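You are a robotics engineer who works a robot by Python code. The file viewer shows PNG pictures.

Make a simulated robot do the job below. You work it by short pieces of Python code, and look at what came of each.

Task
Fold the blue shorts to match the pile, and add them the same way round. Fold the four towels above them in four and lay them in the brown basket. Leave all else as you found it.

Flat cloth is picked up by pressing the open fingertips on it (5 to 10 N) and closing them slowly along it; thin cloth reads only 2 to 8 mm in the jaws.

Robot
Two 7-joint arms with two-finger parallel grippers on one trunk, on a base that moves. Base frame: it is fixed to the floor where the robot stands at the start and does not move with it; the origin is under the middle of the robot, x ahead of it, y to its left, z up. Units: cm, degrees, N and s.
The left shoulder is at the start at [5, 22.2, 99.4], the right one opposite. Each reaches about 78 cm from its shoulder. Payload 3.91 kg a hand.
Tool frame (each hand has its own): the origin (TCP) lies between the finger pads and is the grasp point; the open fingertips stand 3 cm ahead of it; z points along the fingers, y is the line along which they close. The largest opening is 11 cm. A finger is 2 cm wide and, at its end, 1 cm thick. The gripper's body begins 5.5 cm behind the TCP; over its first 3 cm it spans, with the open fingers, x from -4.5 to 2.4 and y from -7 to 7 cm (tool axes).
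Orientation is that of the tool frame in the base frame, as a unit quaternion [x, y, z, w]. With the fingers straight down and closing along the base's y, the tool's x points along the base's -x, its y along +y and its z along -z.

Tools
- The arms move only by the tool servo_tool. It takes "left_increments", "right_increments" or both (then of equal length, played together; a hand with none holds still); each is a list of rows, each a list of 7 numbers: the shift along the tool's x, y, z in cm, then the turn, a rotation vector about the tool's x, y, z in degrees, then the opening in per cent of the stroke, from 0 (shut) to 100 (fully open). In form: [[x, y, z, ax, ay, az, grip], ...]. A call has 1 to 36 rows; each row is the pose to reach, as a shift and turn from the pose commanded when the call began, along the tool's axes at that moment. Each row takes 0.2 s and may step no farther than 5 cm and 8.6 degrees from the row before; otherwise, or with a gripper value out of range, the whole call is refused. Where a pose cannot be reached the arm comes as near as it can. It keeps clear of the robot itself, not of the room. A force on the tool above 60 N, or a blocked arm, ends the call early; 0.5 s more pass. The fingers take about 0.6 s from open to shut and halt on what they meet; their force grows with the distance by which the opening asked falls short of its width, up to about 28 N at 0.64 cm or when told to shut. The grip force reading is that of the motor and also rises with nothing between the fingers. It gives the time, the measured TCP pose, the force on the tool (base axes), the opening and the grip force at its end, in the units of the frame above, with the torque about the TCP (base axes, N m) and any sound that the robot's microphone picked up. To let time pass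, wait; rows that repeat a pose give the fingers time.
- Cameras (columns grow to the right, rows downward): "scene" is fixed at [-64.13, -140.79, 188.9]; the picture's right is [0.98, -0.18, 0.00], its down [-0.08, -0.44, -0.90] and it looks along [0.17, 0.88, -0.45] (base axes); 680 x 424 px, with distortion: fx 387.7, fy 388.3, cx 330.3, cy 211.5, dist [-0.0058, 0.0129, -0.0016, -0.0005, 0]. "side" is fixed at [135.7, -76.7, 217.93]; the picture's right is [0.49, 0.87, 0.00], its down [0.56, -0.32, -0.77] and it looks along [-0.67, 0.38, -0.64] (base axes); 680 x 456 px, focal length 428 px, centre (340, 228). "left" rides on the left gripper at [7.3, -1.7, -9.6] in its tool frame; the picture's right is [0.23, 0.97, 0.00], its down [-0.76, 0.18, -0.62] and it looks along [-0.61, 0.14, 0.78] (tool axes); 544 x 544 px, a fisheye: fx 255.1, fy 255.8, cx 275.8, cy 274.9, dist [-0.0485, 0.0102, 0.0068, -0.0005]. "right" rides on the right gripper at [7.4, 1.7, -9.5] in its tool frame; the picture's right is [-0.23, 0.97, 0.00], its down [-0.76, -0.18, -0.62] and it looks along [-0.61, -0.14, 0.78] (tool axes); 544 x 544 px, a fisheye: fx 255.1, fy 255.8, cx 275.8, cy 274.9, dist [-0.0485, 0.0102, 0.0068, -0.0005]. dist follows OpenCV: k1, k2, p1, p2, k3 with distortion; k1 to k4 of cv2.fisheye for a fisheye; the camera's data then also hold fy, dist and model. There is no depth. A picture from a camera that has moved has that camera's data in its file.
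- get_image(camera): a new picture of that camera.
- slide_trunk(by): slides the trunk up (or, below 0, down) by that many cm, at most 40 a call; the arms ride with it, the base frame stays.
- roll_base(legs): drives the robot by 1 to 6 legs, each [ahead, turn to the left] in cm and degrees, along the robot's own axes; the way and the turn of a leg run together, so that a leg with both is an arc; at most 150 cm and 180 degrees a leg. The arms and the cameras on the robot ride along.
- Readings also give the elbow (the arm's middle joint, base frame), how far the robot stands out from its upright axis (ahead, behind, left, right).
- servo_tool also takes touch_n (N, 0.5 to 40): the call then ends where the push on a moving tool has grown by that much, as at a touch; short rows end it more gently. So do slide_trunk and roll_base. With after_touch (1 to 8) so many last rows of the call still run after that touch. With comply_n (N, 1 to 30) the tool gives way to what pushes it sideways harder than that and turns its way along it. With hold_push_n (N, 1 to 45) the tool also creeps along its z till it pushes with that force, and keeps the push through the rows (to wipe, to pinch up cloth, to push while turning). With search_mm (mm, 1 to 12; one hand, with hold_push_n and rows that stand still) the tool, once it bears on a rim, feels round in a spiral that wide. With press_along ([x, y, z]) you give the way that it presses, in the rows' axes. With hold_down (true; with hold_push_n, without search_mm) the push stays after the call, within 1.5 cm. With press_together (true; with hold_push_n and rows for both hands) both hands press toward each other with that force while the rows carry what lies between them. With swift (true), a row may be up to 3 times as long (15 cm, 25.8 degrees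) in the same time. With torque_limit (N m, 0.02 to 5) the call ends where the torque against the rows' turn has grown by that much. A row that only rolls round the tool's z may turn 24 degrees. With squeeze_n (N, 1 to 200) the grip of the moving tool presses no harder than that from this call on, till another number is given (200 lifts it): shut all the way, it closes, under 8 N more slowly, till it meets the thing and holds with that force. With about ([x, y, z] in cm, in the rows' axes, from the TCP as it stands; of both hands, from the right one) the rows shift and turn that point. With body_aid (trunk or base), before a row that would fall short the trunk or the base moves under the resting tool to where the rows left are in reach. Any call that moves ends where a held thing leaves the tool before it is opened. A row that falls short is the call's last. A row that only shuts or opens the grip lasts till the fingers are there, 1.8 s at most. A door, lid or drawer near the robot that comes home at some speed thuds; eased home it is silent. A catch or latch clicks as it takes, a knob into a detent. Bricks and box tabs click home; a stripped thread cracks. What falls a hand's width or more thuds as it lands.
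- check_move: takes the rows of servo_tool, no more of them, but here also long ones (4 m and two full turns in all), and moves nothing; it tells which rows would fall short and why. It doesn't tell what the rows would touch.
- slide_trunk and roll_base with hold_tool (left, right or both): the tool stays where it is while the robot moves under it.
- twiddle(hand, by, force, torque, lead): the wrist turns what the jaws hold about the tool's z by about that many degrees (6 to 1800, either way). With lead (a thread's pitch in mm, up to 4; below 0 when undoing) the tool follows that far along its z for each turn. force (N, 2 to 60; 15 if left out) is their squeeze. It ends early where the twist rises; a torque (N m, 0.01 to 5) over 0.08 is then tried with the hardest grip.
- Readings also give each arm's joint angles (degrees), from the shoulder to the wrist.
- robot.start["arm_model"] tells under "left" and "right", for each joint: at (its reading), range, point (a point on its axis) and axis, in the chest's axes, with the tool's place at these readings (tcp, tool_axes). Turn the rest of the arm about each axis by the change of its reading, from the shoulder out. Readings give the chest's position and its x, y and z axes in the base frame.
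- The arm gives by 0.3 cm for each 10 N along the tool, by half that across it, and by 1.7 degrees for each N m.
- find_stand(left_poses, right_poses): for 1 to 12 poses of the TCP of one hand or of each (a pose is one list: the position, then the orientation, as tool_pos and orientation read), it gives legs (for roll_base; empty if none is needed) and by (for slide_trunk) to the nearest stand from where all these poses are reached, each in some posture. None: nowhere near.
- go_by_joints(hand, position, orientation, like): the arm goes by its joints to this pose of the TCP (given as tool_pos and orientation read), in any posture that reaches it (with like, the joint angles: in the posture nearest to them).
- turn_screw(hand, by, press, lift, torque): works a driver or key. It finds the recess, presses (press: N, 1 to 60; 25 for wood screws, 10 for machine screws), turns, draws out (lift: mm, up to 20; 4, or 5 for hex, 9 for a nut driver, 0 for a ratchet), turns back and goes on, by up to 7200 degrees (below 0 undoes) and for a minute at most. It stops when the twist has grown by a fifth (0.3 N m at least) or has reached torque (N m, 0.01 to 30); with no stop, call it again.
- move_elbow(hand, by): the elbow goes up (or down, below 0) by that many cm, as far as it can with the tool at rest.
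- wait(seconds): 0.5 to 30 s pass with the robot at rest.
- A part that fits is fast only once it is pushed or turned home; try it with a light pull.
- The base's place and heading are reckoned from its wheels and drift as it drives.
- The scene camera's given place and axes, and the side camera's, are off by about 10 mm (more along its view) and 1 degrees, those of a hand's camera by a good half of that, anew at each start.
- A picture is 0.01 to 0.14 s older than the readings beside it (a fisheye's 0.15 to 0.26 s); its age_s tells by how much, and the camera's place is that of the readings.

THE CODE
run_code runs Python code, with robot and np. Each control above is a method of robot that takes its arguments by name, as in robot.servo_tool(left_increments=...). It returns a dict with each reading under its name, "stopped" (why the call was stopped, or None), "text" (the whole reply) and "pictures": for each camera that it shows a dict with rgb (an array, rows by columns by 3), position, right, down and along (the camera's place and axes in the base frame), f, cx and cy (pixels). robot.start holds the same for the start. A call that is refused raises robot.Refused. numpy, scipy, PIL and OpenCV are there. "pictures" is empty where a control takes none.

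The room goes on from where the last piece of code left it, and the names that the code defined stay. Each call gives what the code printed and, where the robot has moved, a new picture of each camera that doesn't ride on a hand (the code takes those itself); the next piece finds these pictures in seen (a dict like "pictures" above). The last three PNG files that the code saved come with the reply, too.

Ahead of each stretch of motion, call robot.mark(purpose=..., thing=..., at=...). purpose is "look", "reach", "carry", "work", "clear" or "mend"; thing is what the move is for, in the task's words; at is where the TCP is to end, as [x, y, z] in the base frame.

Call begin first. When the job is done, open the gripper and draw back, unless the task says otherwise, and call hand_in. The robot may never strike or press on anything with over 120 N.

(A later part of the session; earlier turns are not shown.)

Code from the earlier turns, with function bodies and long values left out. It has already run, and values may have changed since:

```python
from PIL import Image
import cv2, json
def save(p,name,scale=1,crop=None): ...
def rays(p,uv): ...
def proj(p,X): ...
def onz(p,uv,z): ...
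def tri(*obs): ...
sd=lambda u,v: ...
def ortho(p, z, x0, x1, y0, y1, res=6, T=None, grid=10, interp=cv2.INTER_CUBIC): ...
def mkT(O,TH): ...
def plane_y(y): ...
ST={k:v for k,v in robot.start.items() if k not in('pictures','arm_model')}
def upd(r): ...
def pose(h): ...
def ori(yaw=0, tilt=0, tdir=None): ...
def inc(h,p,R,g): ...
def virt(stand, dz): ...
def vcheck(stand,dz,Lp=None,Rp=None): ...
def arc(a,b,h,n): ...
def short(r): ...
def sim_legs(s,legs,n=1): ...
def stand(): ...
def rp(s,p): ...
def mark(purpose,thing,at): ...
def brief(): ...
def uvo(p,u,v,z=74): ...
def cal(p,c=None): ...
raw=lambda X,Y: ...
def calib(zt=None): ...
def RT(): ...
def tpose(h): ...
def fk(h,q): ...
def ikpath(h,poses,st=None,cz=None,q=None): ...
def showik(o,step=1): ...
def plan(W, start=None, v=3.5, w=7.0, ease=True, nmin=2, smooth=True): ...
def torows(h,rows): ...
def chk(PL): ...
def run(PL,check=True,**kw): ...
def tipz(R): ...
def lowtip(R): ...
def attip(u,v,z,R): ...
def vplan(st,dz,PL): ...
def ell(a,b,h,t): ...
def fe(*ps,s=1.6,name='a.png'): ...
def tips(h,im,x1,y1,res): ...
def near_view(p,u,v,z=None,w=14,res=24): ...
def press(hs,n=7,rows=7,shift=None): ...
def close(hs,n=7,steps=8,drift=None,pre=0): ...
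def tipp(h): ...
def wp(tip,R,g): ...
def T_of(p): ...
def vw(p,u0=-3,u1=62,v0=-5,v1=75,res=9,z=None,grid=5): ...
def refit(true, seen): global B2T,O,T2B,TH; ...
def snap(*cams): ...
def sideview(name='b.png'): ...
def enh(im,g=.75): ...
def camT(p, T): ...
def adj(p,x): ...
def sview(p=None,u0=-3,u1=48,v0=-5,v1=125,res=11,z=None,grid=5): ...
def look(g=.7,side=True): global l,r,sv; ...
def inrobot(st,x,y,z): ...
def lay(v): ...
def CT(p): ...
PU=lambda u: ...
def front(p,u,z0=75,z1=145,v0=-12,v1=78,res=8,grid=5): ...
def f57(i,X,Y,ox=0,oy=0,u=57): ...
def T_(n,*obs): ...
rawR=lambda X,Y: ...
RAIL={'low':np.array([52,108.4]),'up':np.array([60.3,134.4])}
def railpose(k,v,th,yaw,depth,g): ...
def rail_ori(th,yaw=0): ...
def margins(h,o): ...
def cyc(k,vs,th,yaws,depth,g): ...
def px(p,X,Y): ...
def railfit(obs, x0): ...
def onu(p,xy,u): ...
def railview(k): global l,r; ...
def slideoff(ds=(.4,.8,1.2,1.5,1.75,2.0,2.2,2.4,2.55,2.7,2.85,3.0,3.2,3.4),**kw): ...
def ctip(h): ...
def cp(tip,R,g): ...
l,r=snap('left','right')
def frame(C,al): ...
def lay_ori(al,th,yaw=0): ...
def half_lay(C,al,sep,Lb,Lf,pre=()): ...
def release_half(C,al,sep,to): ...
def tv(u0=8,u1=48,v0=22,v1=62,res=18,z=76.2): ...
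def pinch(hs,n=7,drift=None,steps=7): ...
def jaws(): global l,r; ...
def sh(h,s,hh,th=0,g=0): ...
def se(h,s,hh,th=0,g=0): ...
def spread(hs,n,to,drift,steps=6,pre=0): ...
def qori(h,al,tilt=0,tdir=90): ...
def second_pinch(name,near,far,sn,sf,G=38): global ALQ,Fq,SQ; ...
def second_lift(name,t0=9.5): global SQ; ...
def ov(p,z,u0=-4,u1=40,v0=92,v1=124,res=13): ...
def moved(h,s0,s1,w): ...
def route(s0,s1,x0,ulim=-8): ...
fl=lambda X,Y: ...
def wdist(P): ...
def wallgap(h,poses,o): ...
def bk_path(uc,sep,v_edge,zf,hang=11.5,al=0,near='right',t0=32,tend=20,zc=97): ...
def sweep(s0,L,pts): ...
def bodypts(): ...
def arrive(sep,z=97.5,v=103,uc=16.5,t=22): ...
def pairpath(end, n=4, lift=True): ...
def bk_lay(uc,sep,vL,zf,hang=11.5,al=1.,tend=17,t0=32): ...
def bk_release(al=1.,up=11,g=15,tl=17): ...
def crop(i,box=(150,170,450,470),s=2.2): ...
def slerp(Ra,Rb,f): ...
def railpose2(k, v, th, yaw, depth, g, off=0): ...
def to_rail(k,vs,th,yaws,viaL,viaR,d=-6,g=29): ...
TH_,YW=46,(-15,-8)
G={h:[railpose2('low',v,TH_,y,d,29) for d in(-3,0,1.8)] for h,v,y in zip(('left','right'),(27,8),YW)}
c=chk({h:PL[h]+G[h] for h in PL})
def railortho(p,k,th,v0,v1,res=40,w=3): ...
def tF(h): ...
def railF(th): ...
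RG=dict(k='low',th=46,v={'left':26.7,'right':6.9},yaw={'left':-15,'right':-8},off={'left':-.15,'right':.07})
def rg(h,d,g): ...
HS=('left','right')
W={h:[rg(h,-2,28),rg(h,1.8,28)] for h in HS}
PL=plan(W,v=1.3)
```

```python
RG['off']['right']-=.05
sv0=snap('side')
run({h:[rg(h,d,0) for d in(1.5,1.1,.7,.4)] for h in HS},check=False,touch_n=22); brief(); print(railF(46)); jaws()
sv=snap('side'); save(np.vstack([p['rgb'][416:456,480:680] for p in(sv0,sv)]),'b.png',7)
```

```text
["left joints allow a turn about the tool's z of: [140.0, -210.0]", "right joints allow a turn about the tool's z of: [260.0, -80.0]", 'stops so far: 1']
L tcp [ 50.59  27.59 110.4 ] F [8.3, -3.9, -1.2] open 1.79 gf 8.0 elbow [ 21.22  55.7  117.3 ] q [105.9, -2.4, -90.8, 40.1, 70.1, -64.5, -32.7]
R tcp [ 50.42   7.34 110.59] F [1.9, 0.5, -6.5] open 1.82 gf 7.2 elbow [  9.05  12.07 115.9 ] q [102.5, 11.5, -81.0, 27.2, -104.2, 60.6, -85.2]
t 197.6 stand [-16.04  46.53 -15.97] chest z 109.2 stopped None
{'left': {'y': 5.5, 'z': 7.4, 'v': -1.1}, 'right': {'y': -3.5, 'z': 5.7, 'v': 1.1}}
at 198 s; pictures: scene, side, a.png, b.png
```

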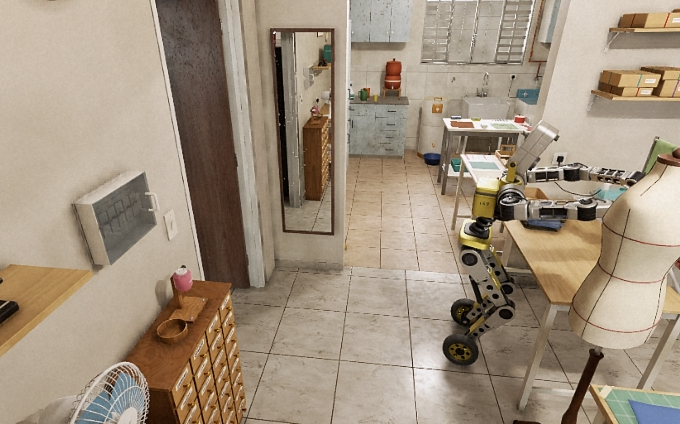

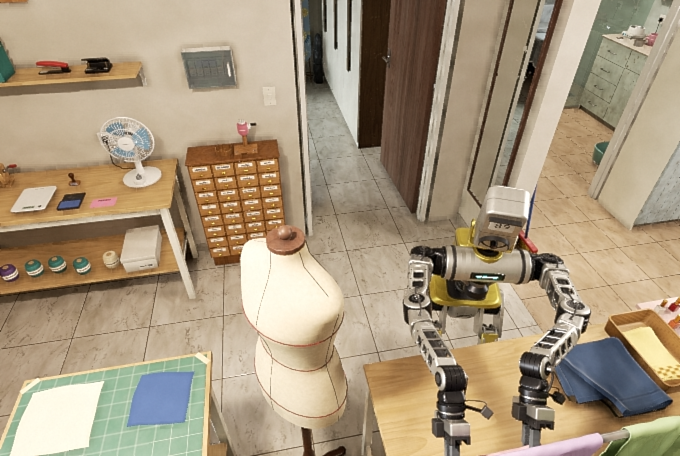

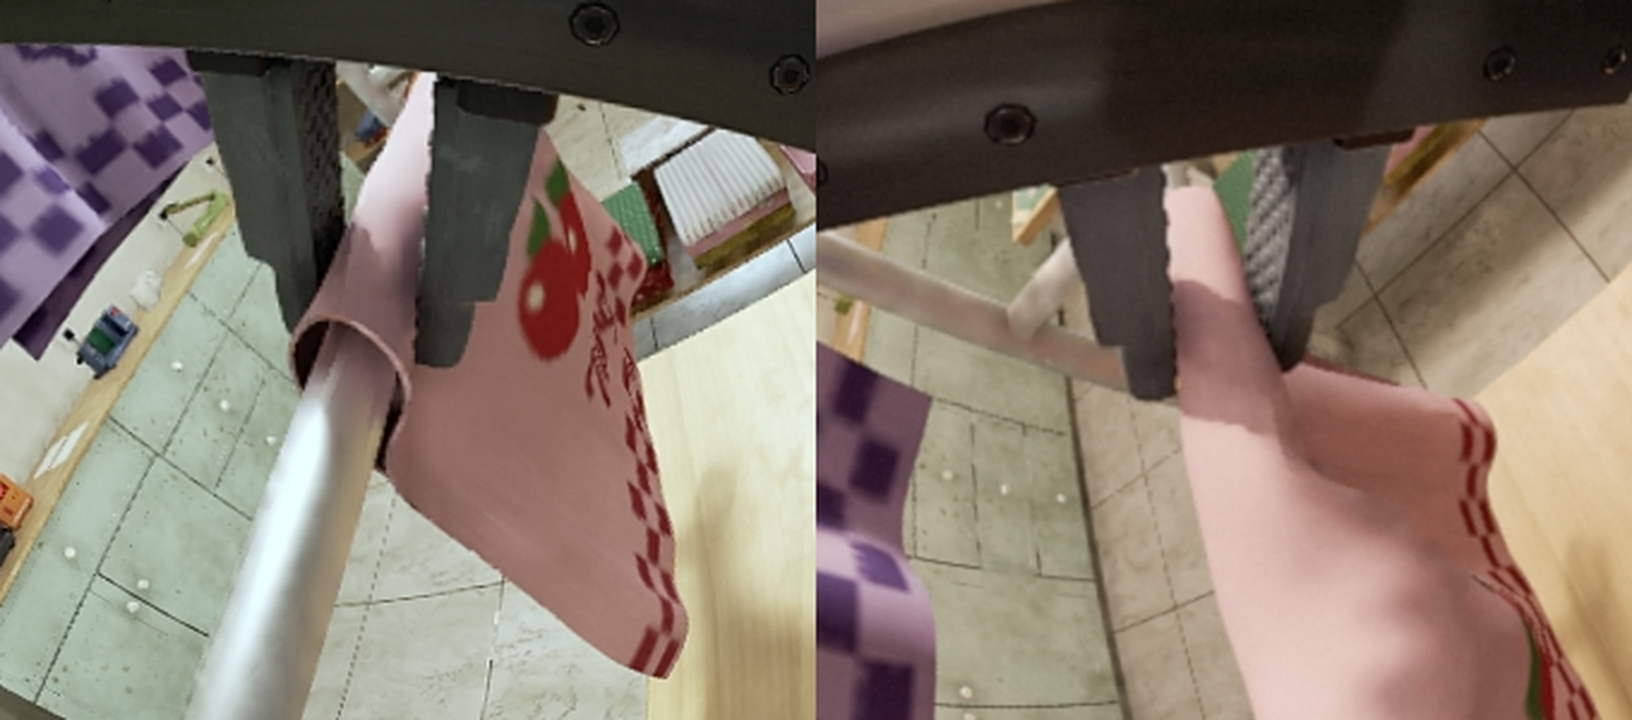

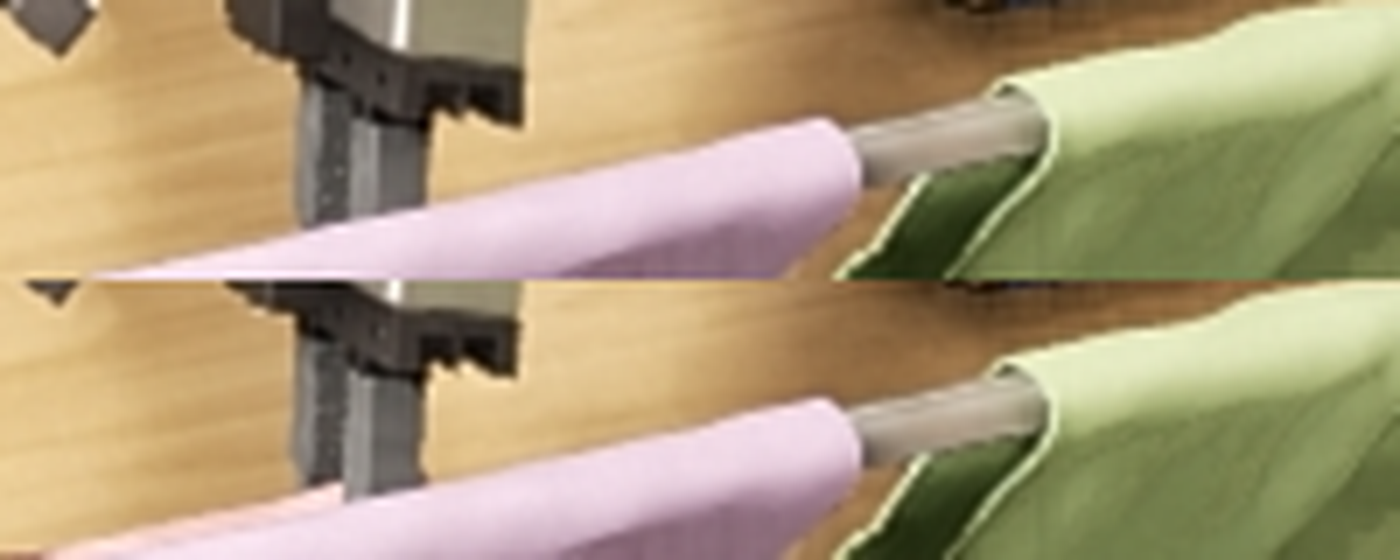

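```python
RG['off']['left']+=.04; RG['off']['right']-=.04
run({h:[rg(h,d,0) for d in(.15,-.05,-.25,-.42,-.58,-.72,-.85,-.98,-1.1,-1.25,-1.4,-1.6)] for h in HS},check=False,squeeze_n=11); brief(); print(railF(46)); jaws()
```

```text
["left joints allow a turn about the tool's z of: [140.0, -210.0]", "right joints allow a turn about the tool's z of: [250.0, -90.0]", 'stops so far: 1']
L tcp [ 48.34  27.33 112.17] F [0.7, -0.2, -1.2] open 0.26 gf 8.8 elbow [ 21.37  56.81 118.39] q [108.0, -0.1, -90.0, 47.0, 69.8, -67.5, -28.9]
R tcp [ 48.64   7.35 112.45] F [-1.1, 0.5, -1.3] open 0.26 gf 11.1 elbow [  7.7    9.51 116.5 ] q [104.0, 17.1, -81.5, 37.4, -104.8, 63.4, -80.6]
t 202.2 stand [-16.04  46.52 -15.97] chest z 109.2 stopped None
{'left': {'y': -0.4, 'z': 1.4, 'v': 0.0}, 'right': {'y': -1.8, 'z': 0.0, 'v': 0.1}}
at 202 s; pictures: scene, side, a.png
```

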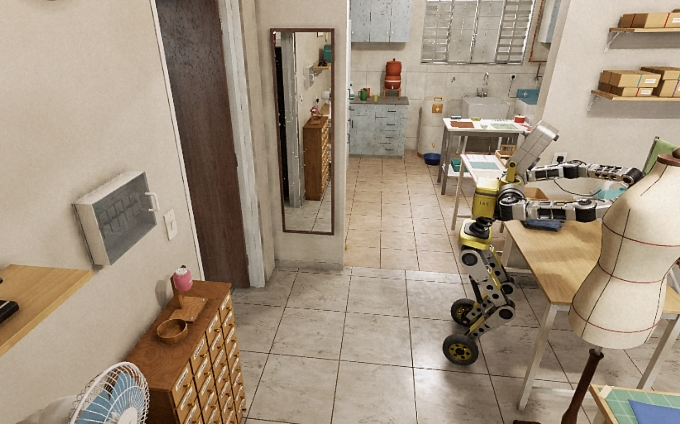

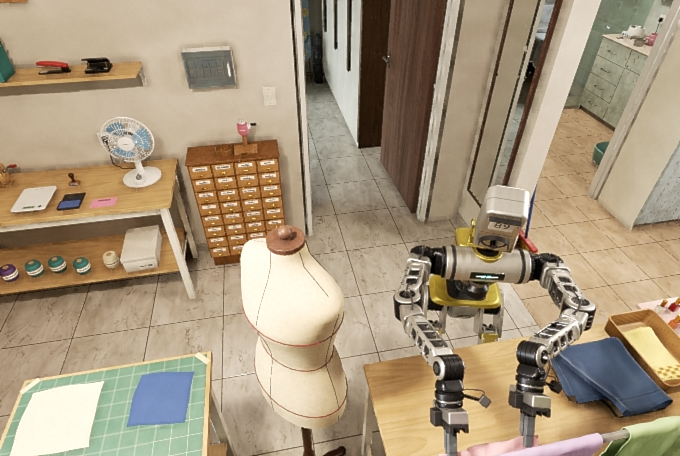

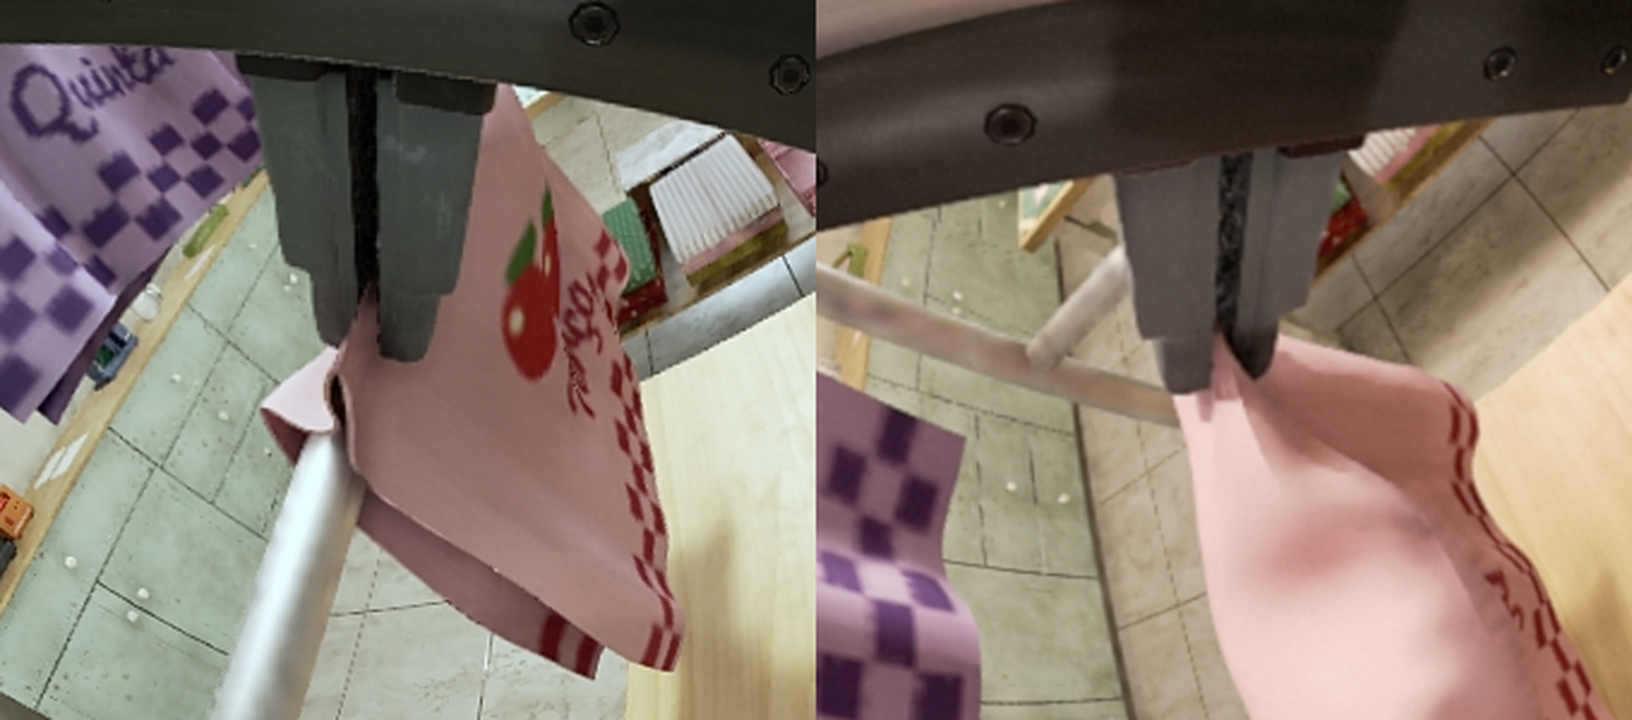

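```python
def ray_at(p,xy,ax,vals):
    c=CT(p); d=rays(c,[fl(*xy)])[0]; o=c['position']; return [(o+d*(a-o[ax])/d[ax]).round(1).tolist() for a in vals]
J=lambda X,Y:(X/2.4+110,Y/2.4+170)
print(ctip('left'),ctip('right'))
print('front',ray_at(l,J(672,670),2,(87,88,89,90,91)))
print('back',ray_at(l,J(598,678),2,(87,88,89,90,91)))
print('apex',ray_at(l,J(335,372),1,(29,29.5,30,30.5)))
save(np.hstack([front(l,50.3,84,116,-4,40,18,2),front(r,50.3,84,116,-4,40,18,2)]),'b.png')
```

```text
[ 50.41  26.54 110.15] [ 50.78   6.93 110.39]
front [[52.2, 29.3, 87.0], [51.8, 29.6, 88.0], [51.5, 29.8, 89.0], [51.1, 30.1, 90.0], [50.8, 30.3, 91.0]]
back [[56.1, 29.0, 87.0], [55.6, 29.3, 88.0], [55.1, 29.5, 89.0], [54.6, 29.8, 90.0], [54.2, 30.1, 91.0]]
apex [[50.3, 29.0, 110.8], [49.7, 29.5, 111.1], [49.2, 30.0, 111.4], [48.7, 30.5, 111.7]]
at 202 s; pictures: b.png
```

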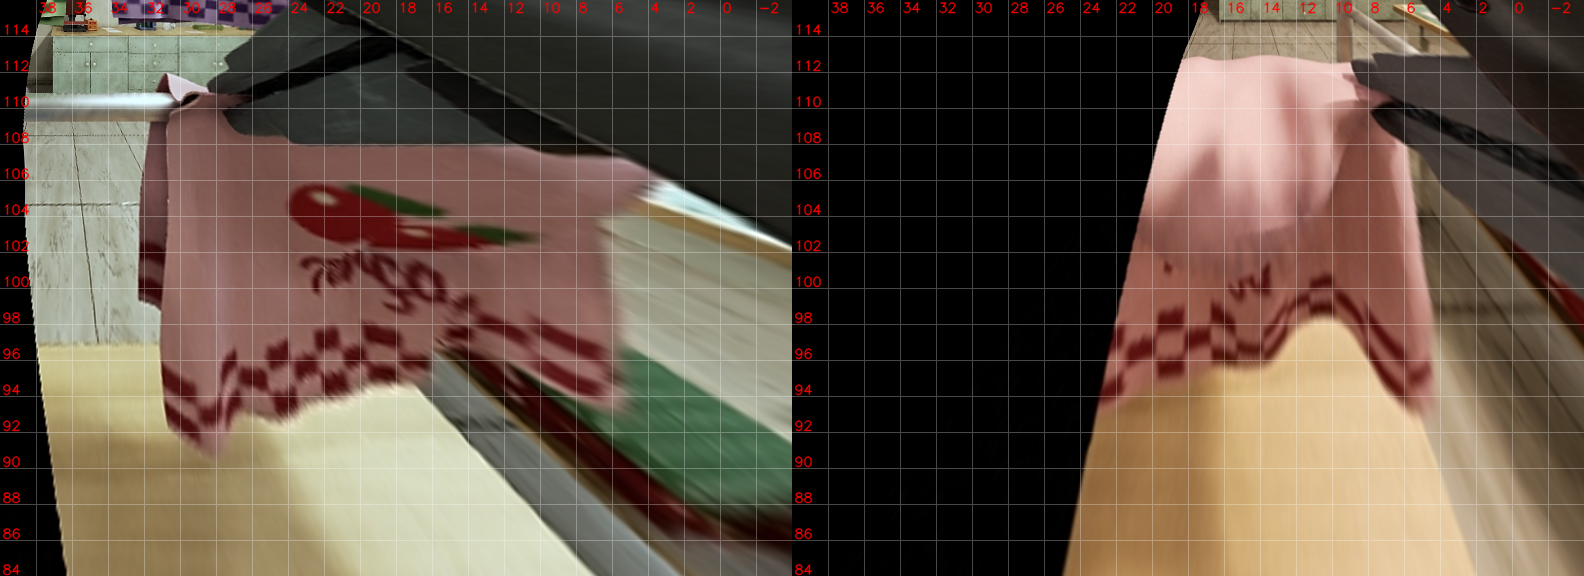

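```python
def off_rail(pts,sep,al=6,yend=(-3,5),thend=42):
    # pts: (u,v,z,f): centre of the pinch pair, f = share of the way to the laying orientation
    s0=np.linalg.norm(ctip('left')-ctip('right')); W={}
    for h,sg,y in zip(HS,(1,-1),yend):
        R0=tpose(h)[1]; W[h]=[]
        for u,v,z,f in pts:
            a=np.radians(al*f); s=s0+(sep-s0)*min(1,f*1.5)
            W[h].append(cp(np.array([u,v,z])+sg*s/2*np.array([-np.sin(a),np.cos(a),0]),slerp(R0,lay_ori(al,thend,y),f),0))
    return W
SEP=20.7
W=off_rail([(47.5,18.5,117.5,.15),(41,26,127,.45),(36.5,36,121,.8),(38.5,43,103.5,1)],SEP)
PL=plan(W,v=3.2); c=chk(PL); print(len(PL['left']),c[:300],[margins(h,ikpath(h,PL[h])) for h in PL])
if c=='ok':
    mark('carry','pink towel',W['left'][-1][0]); run(PL,squeeze_n=200); brief(); look()
```

```text
18 ok ['err 0.0 minmargin 12 (j6 @10) form 82.8', 'err 0.0 minmargin 28 (j6 @8) form 32.3']
["left joints allow a turn about the tool's z of: [170.0, -180.0]", "right joints allow a turn about the tool's z of: [250.0, -130.0]", 'stops so far: 1']
L tcp [ 35.41  53.26 105.81] F [-0.3, -0.2, -0.4] open 0.23 gf 27.8 elbow [ 19.28  81.31 117.3 ] q [112.6, 48.5, -93.8, 119.2, 67.8, -92.3, -0.9]
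R tcp [ 37.62  32.21 105.74] F [-1.1, 0.3, -1.4] open 0.26 gf 27.8 elbow [  6.91   7.45 114.6 ] q [100.5, 21.5, -84.2, 89.9, -108.2, 67.4, -40.4]
t 207.0 stand [-16.04  46.53 -15.97] chest z 109.24 stopped None
at 208 s; pictures: scene, side, a.png, b.png
```

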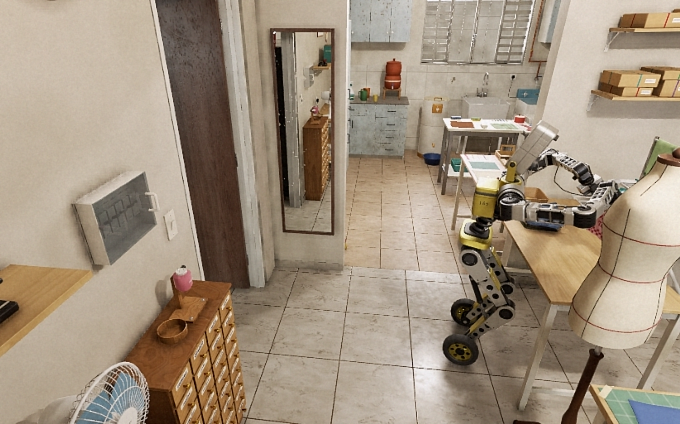

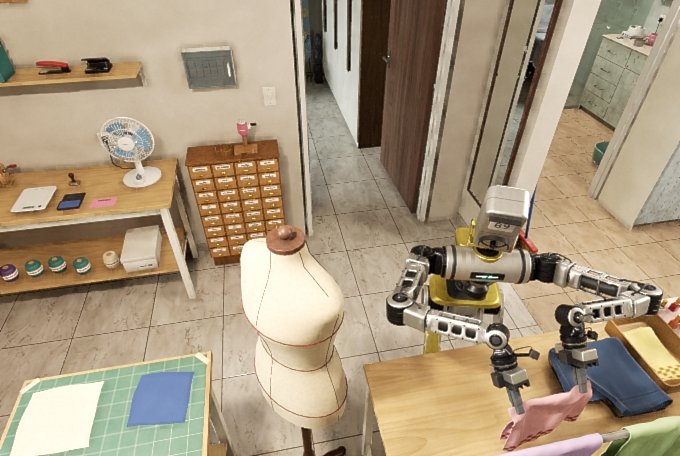

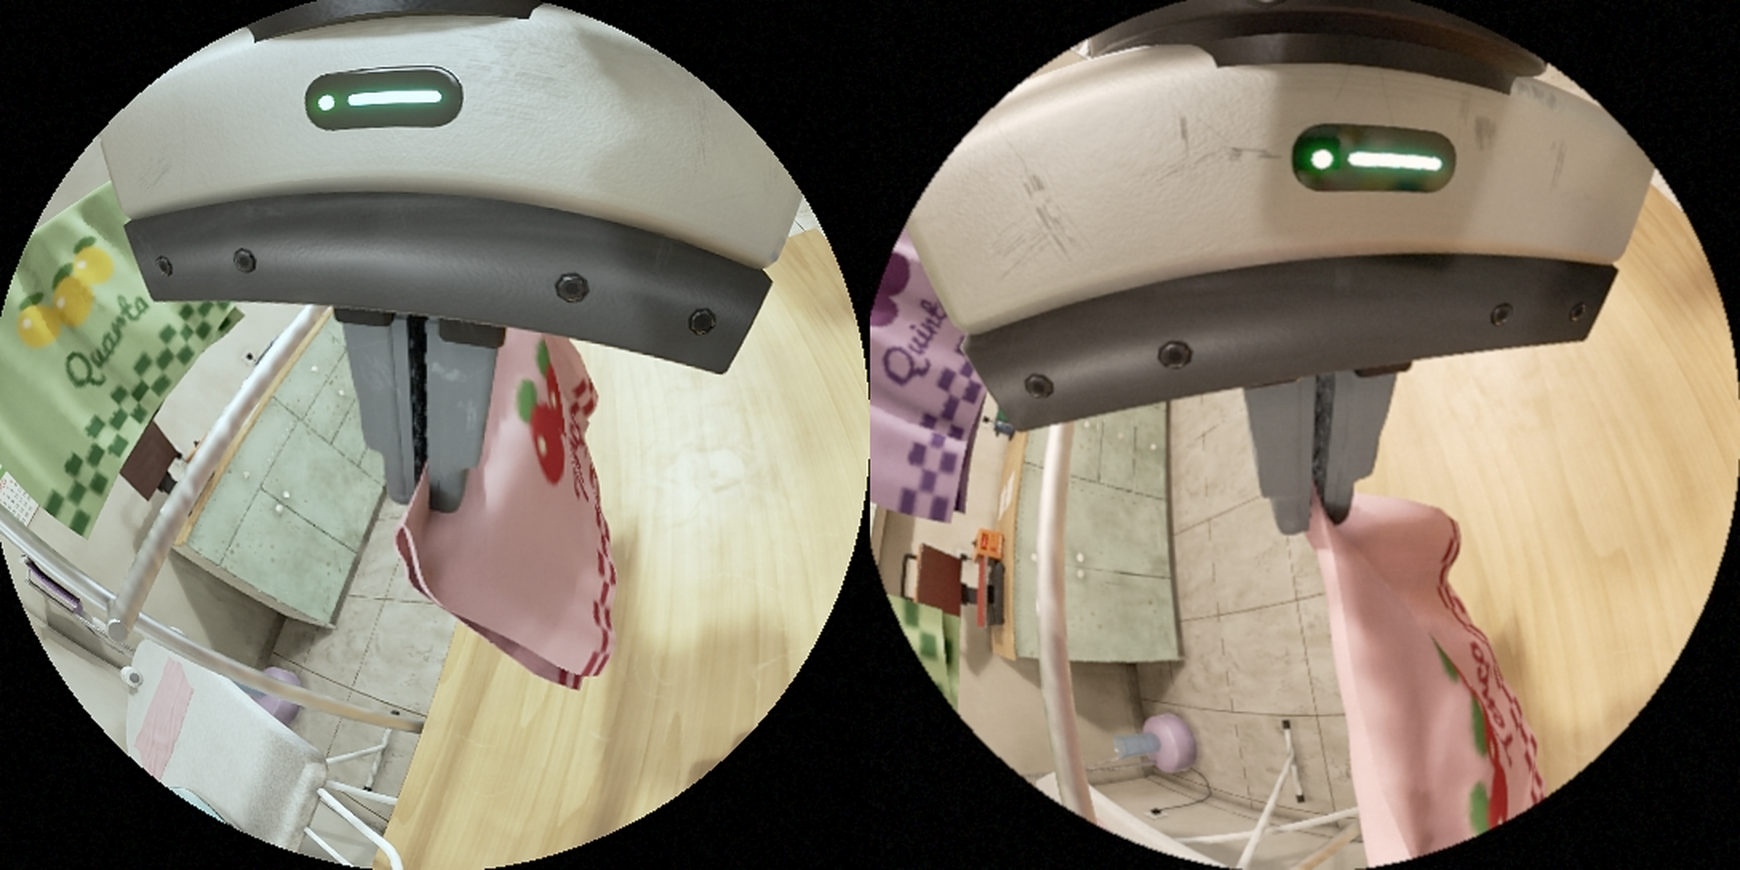

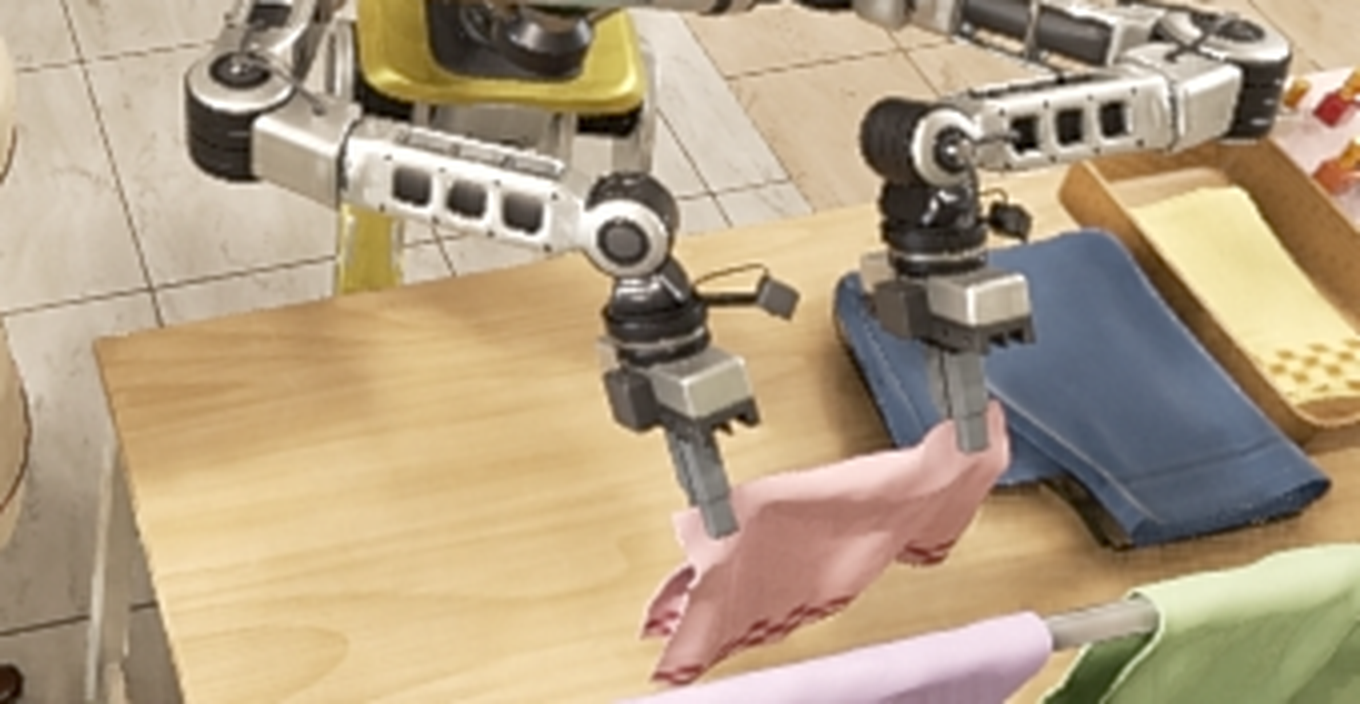

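```python
brief()
print(ctip('left'),ctip('right'))
Q=lambda X,Y:(X/1.6,Y/1.6)
print('front L corner',ray_at(l,Q(600,675),2,(81,82,83,84,85)))
print('back L corner',ray_at(l,Q(580,689),2,(81,82,83,84,85)))
cs=CT(sv)
for nm,xy in(('back R corner',(655,680)),('front R corner',(642,637)),('back mid',(790,628)),('L',(945,560))):
    d=rays(cs,[(xy[0]/4+340,xy[1]/4+280)])[0]; o=cs['position']; print(nm,[(o+d*(z-o[2])/d[2]).round(1).tolist() for z in(81,83,85,87)])
save(np.hstack([front(l,38,78,108,22,62,18,2),front(r,38.5,78,108,22,62,18,2)]),'b.png')
```

```text
L tcp [ 35.41  53.26 105.81] F [-0.3, -0.2, -0.4] open 0.23 gf 27.8 elbow [ 19.28  81.31 117.3 ] q [112.6, 48.5, -93.8, 119.2, 67.8, -92.3, -0.9]
R tcp [ 37.62  32.21 105.74] F [-1.1, 0.3, -1.4] open 0.26 gf 27.8 elbow [  6.91   7.45 114.6 ] q [100.5, 21.5, -84.2, 89.9, -108.2, 67.4, -40.4]
t 207.0 stand [-16.04  46.53 -15.97] chest z 109.24 stopped None
[ 37.4   53.32 103.57] [ 39.59  32.69 103.52]
front L corner [[38.7, 56.4, 81.0], [38.4, 56.5, 82.0], [38.0, 56.6, 83.0], [37.6, 56.7, 84.0], [37.3, 56.9, 85.0]]
back L corner [[40.1, 57.6, 81.0], [39.7, 57.7, 82.0], [39.3, 57.7, 83.0], [38.9, 57.8, 84.0], [38.5, 57.9, 85.0]]
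back R corner [[40.8, 33.6, 81.0], [41.5, 32.7, 83.0], [42.1, 31.8, 85.0], [42.8, 30.9, 87.0]]
front R corner [[37.6, 34.2, 81.0], [38.3, 33.3, 83.0], [39.0, 32.4, 85.0], [39.7, 31.5, 87.0]]
back mid [[39.3, 46.1, 81.0], [40.0, 45.0, 83.0], [40.7, 43.9, 85.0], [41.4, 42.8, 87.0]]
L [[36.9, 61.6, 81.0], [37.6, 60.3, 83.0], [38.4, 59.0, 85.0], [39.1, 57.6, 87.0]]
at 208 s; pictures: b.png
```

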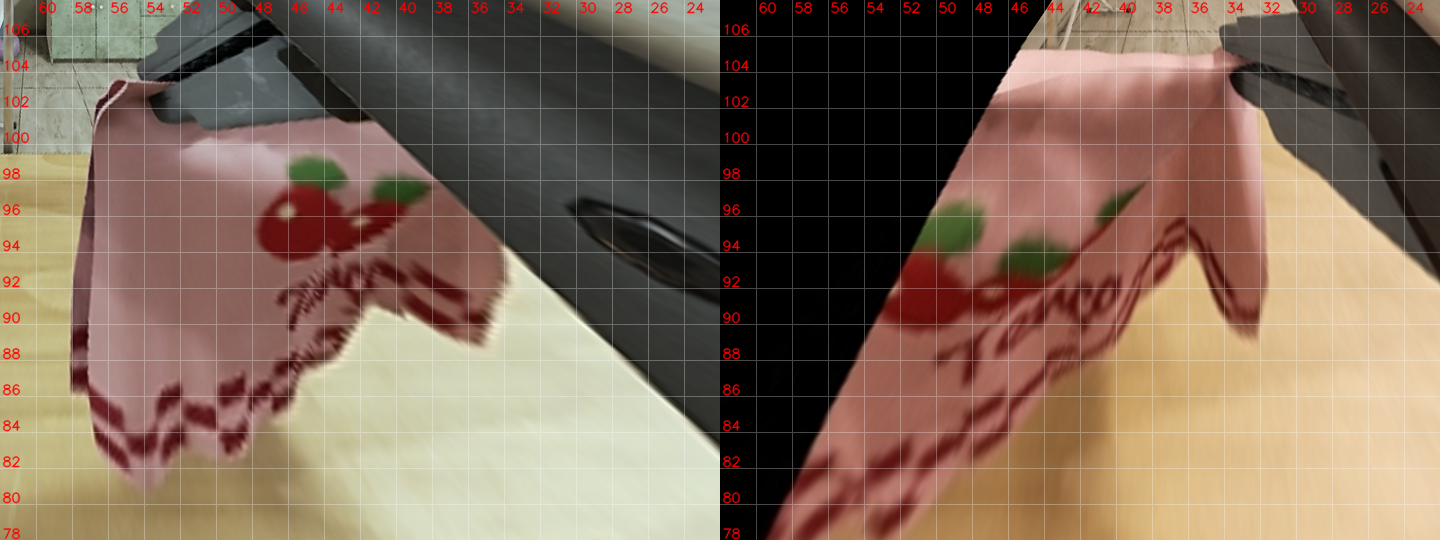

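```python
def half_lay2(C,al,sep,L,s0):
    F=frame(C,al)
    path=[(s0,L+2.,42),(s0-1.3,L-.7,40),(L*.86,L*.76,36),(L*.46,L*.44,32),(3.8,3.8,30),(1.0,1.3,30)]
    return {h:[cp(F(s,sg*sep/2,hh),lay_ori(al,th,y),0) for s,hh,th in path] for h,sg,y in(('left',1,-3),('right',-1,5))}
CH=(14.5,40.7)
W=half_lay2(CH,6,SEP,20.3,26); PL=plan(W,v=2.6); c=chk(PL); print(len(PL['left']),c[:300],[margins(h,ikpath(h,PL[h])) for h in PL])
if c=='ok':
    mark('work','pink towel',W['left'][-1][0]); run(PL); brief(); look()
```

```text
16 ok ['err 0.3 minmargin 0 (j4 @11) form 94.9', 'err 0.0 minmargin 11 (j4 @15) form 27.0']
["left joints allow a turn about the tool's z of: [260.0, -140.0]", "right joints allow a turn about the tool's z of: [230.0, -200.0]", 'stops so far: 1']
L tcp [12.98 51.11 79.84] F [0.1, -1.0, 1.5] open 0.23 gf 27.8 elbow [ 23.15  71.33 101.8 ] q [75.9, 27.8, -117.9, 143.7, 34.0, -103.9, 51.9]
R tcp [15.   29.9  79.86] F [-0.4, 1.8, -0.9] open 0.26 gf 27.3 elbow [ -1.3   -0.15 102.1 ] q [73.4, 42.3, -105.2, 133.3, -146.5, 68.0, -10.2]
t 212.6 stand [-16.04  46.53 -15.97] chest z 109.31 stopped None
at 213 s; pictures: scene, side, a.png, b.png
```

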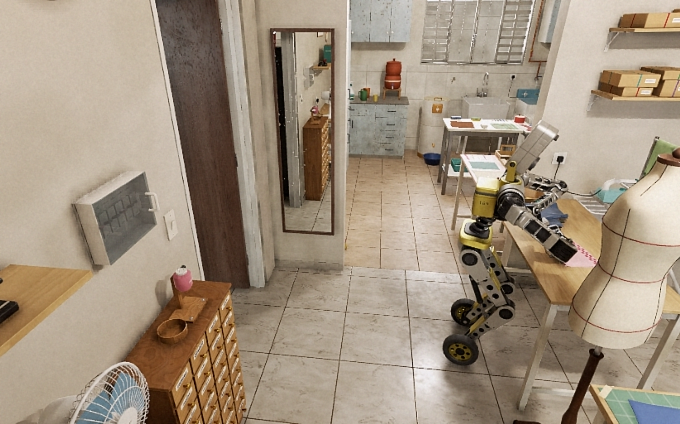

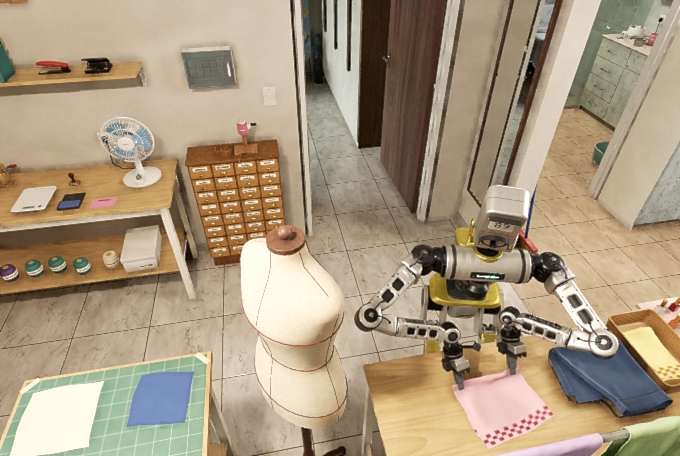

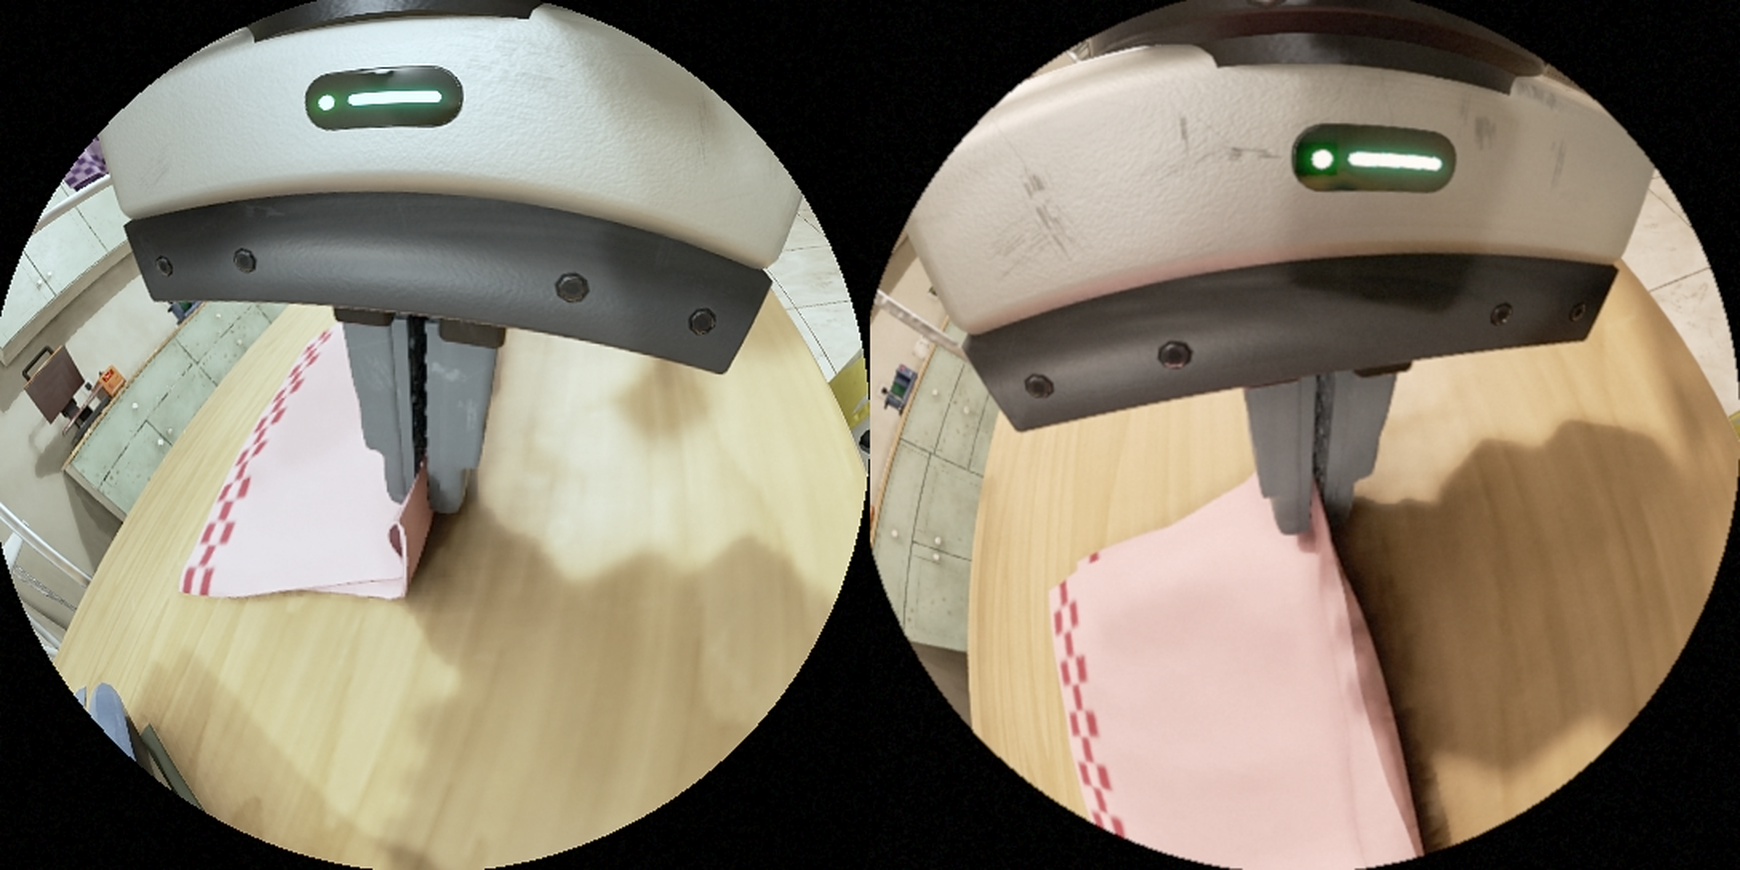

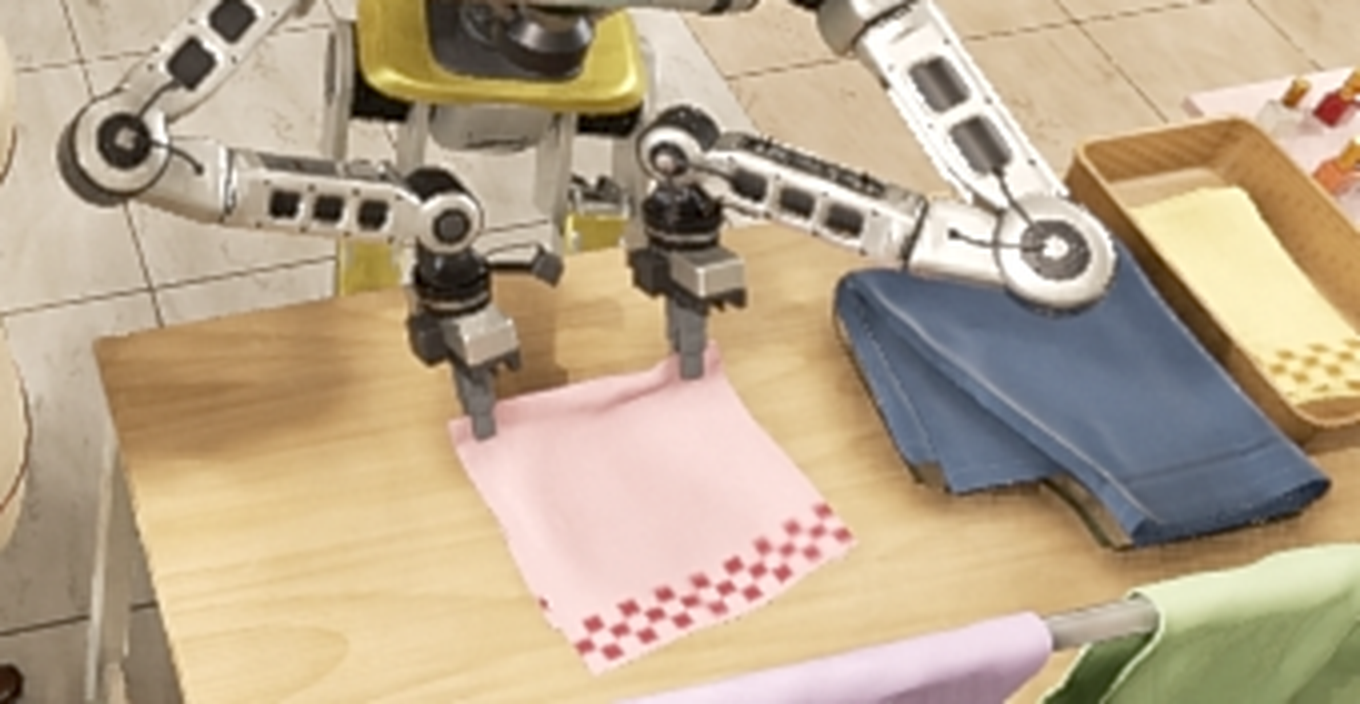

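```python
save(np.hstack([sview(sv,8,44,22,62,20,76.2,2),vw(r,8,44,22,62,20,76.2,2)]),'a.png')
save(np.hstack([vw(l,8,44,22,62,20,76.2,2),np.array(Image.fromarray(sv['rgb']).crop((460,410,505,455)).resize((720,720),Image.LANCZOS))]),'b.png')
```

```text
at 213 s; pictures: a.png, b.png
```

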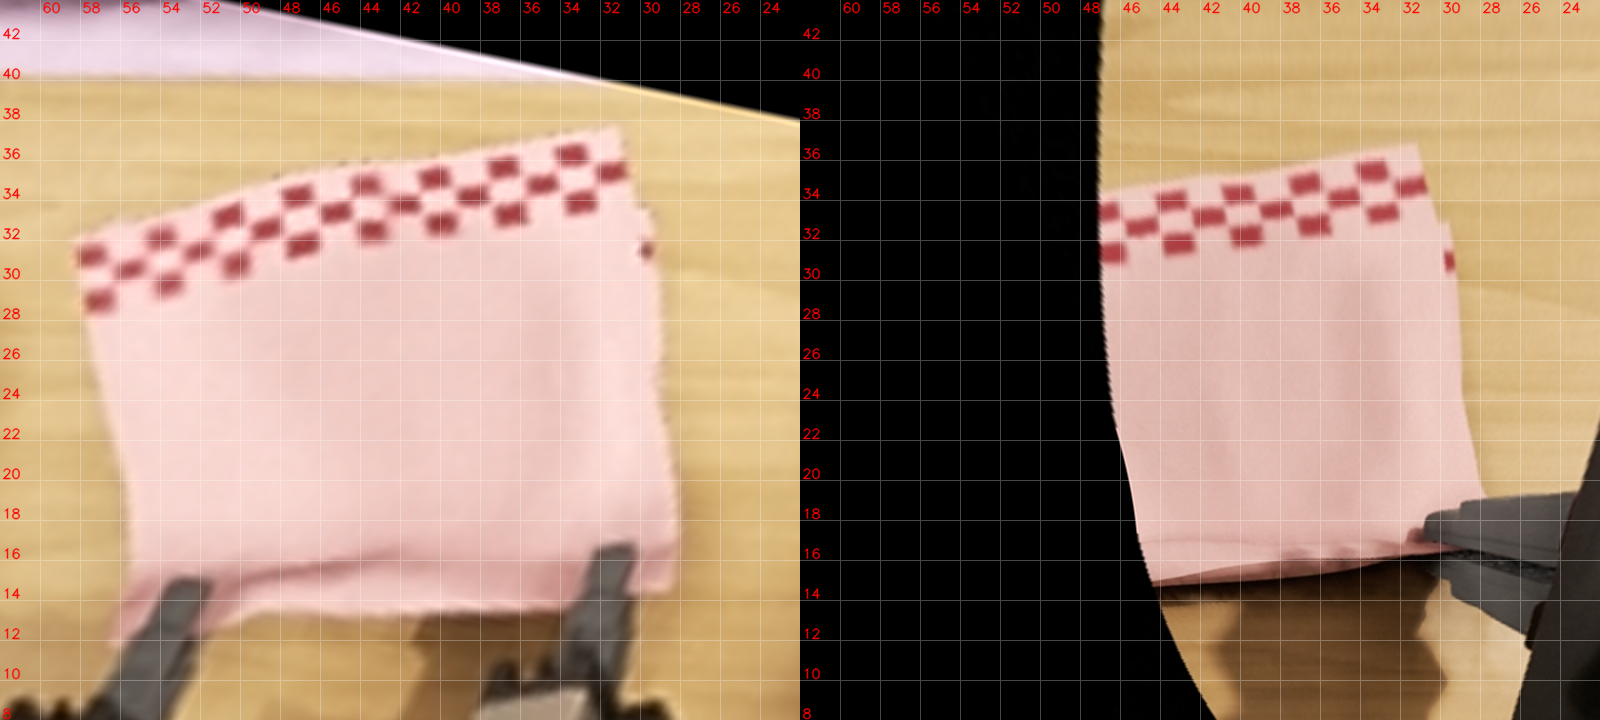

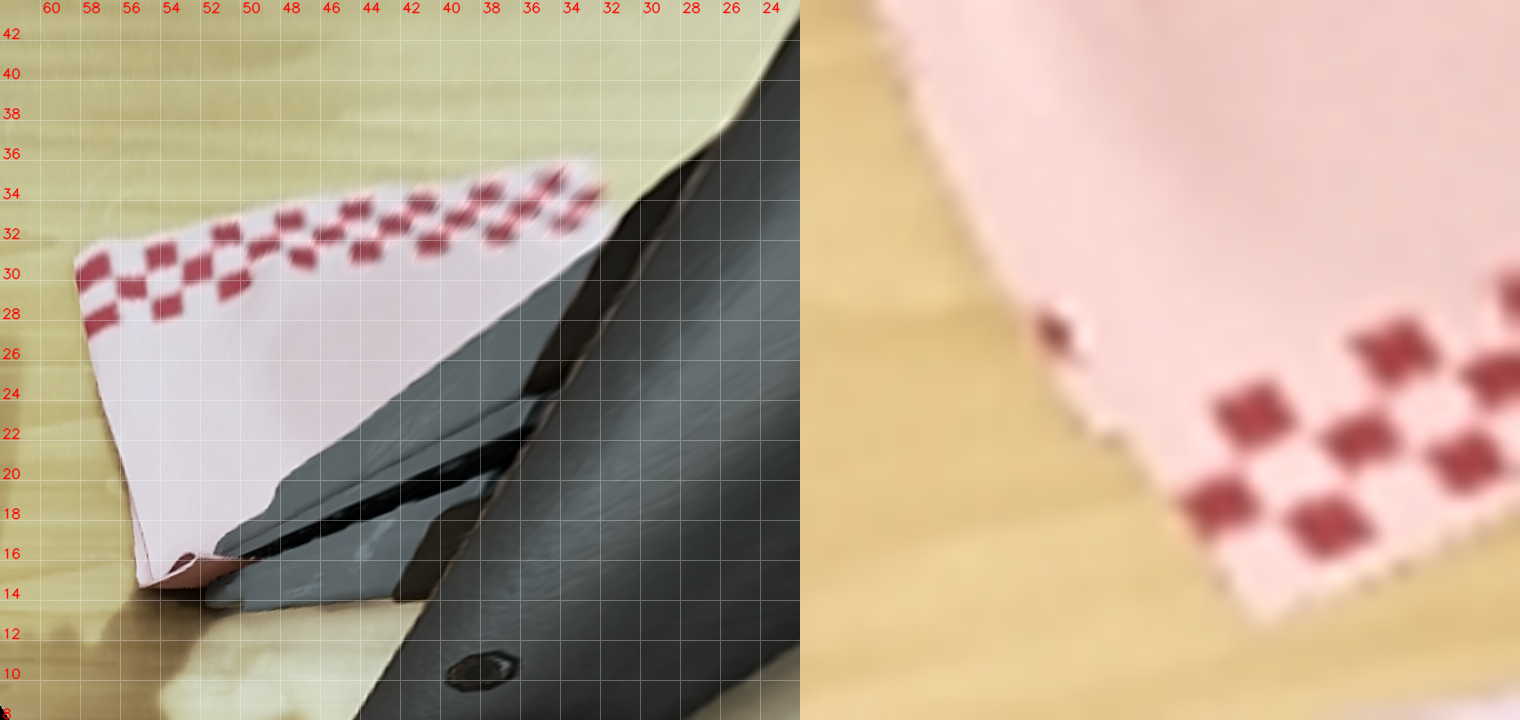

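```python
FH=frame(CH,6)
def farfinger(F,s,t,h,R,g,e1):
    # pose that puts the far fingertip's middle at F(s,t,h)
    y=R.apply([0,1,0]); y=y*np.sign(y@e1); return cp(F(s,t,h)-y*(g*.11/2+.5),R,g)
e1=FH(1,0,0)-FH(0,0,0); tR=-SEP/2+.8
W={'right':[farfinger(FH,1.9,-SEP/2,1.9,lay_ori(6,20,4),12,e1),farfinger(FH,2.8,-SEP/2+.3,1.7,lay_ori(6,6,2),30,e1),farfinger(FH,3.2,tR,.8,lay_ori(6,-4,0),46,e1)]}
PL=plan(W,v=1.2,w=6); c=chk(PL); print(len(PL['right']),c,margins('right',ikpath('right',PL['right'])))
if c=='ok':
    mark('work','pink towel',W['right'][-1][0]); run(PL); press(['right'],n=5,rows=5); brief(); print(tipp('right')); jaws()
```

```text
7 ok err 0.0 minmargin 12 (j4 @0) form 27.0
["right joints allow a turn about the tool's z of: [200.0, -140.0]", 'stops so far: 1']
["right joints allow a turn about the tool's z of: [200.0, -140.0]", 'stops so far: 1']
L tcp [12.96 51.04 79.79] F [0.3, -0.8, 0.3] open 0.23 gf 28.5 elbow [ 23.18  71.24 101.7 ] q [75.9, 27.7, -117.7, 143.5, 34.2, -103.8, 51.9]
R tcp [15.95 31.32 79.38] F [-2.3, -0.6, 9.6] open 5.04 gf 0.0 elbow [  5.71   5.68 104.5 ] q [80.9, 25.5, -101.3, 109.2, -99.7, 80.4, -26.7]
t 215.6 stand [-16.04  46.52 -15.97] chest z 109.25 stopped None
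[15.76 31.28 76.39]
at 216 s; pictures: scene, side, a.png
```

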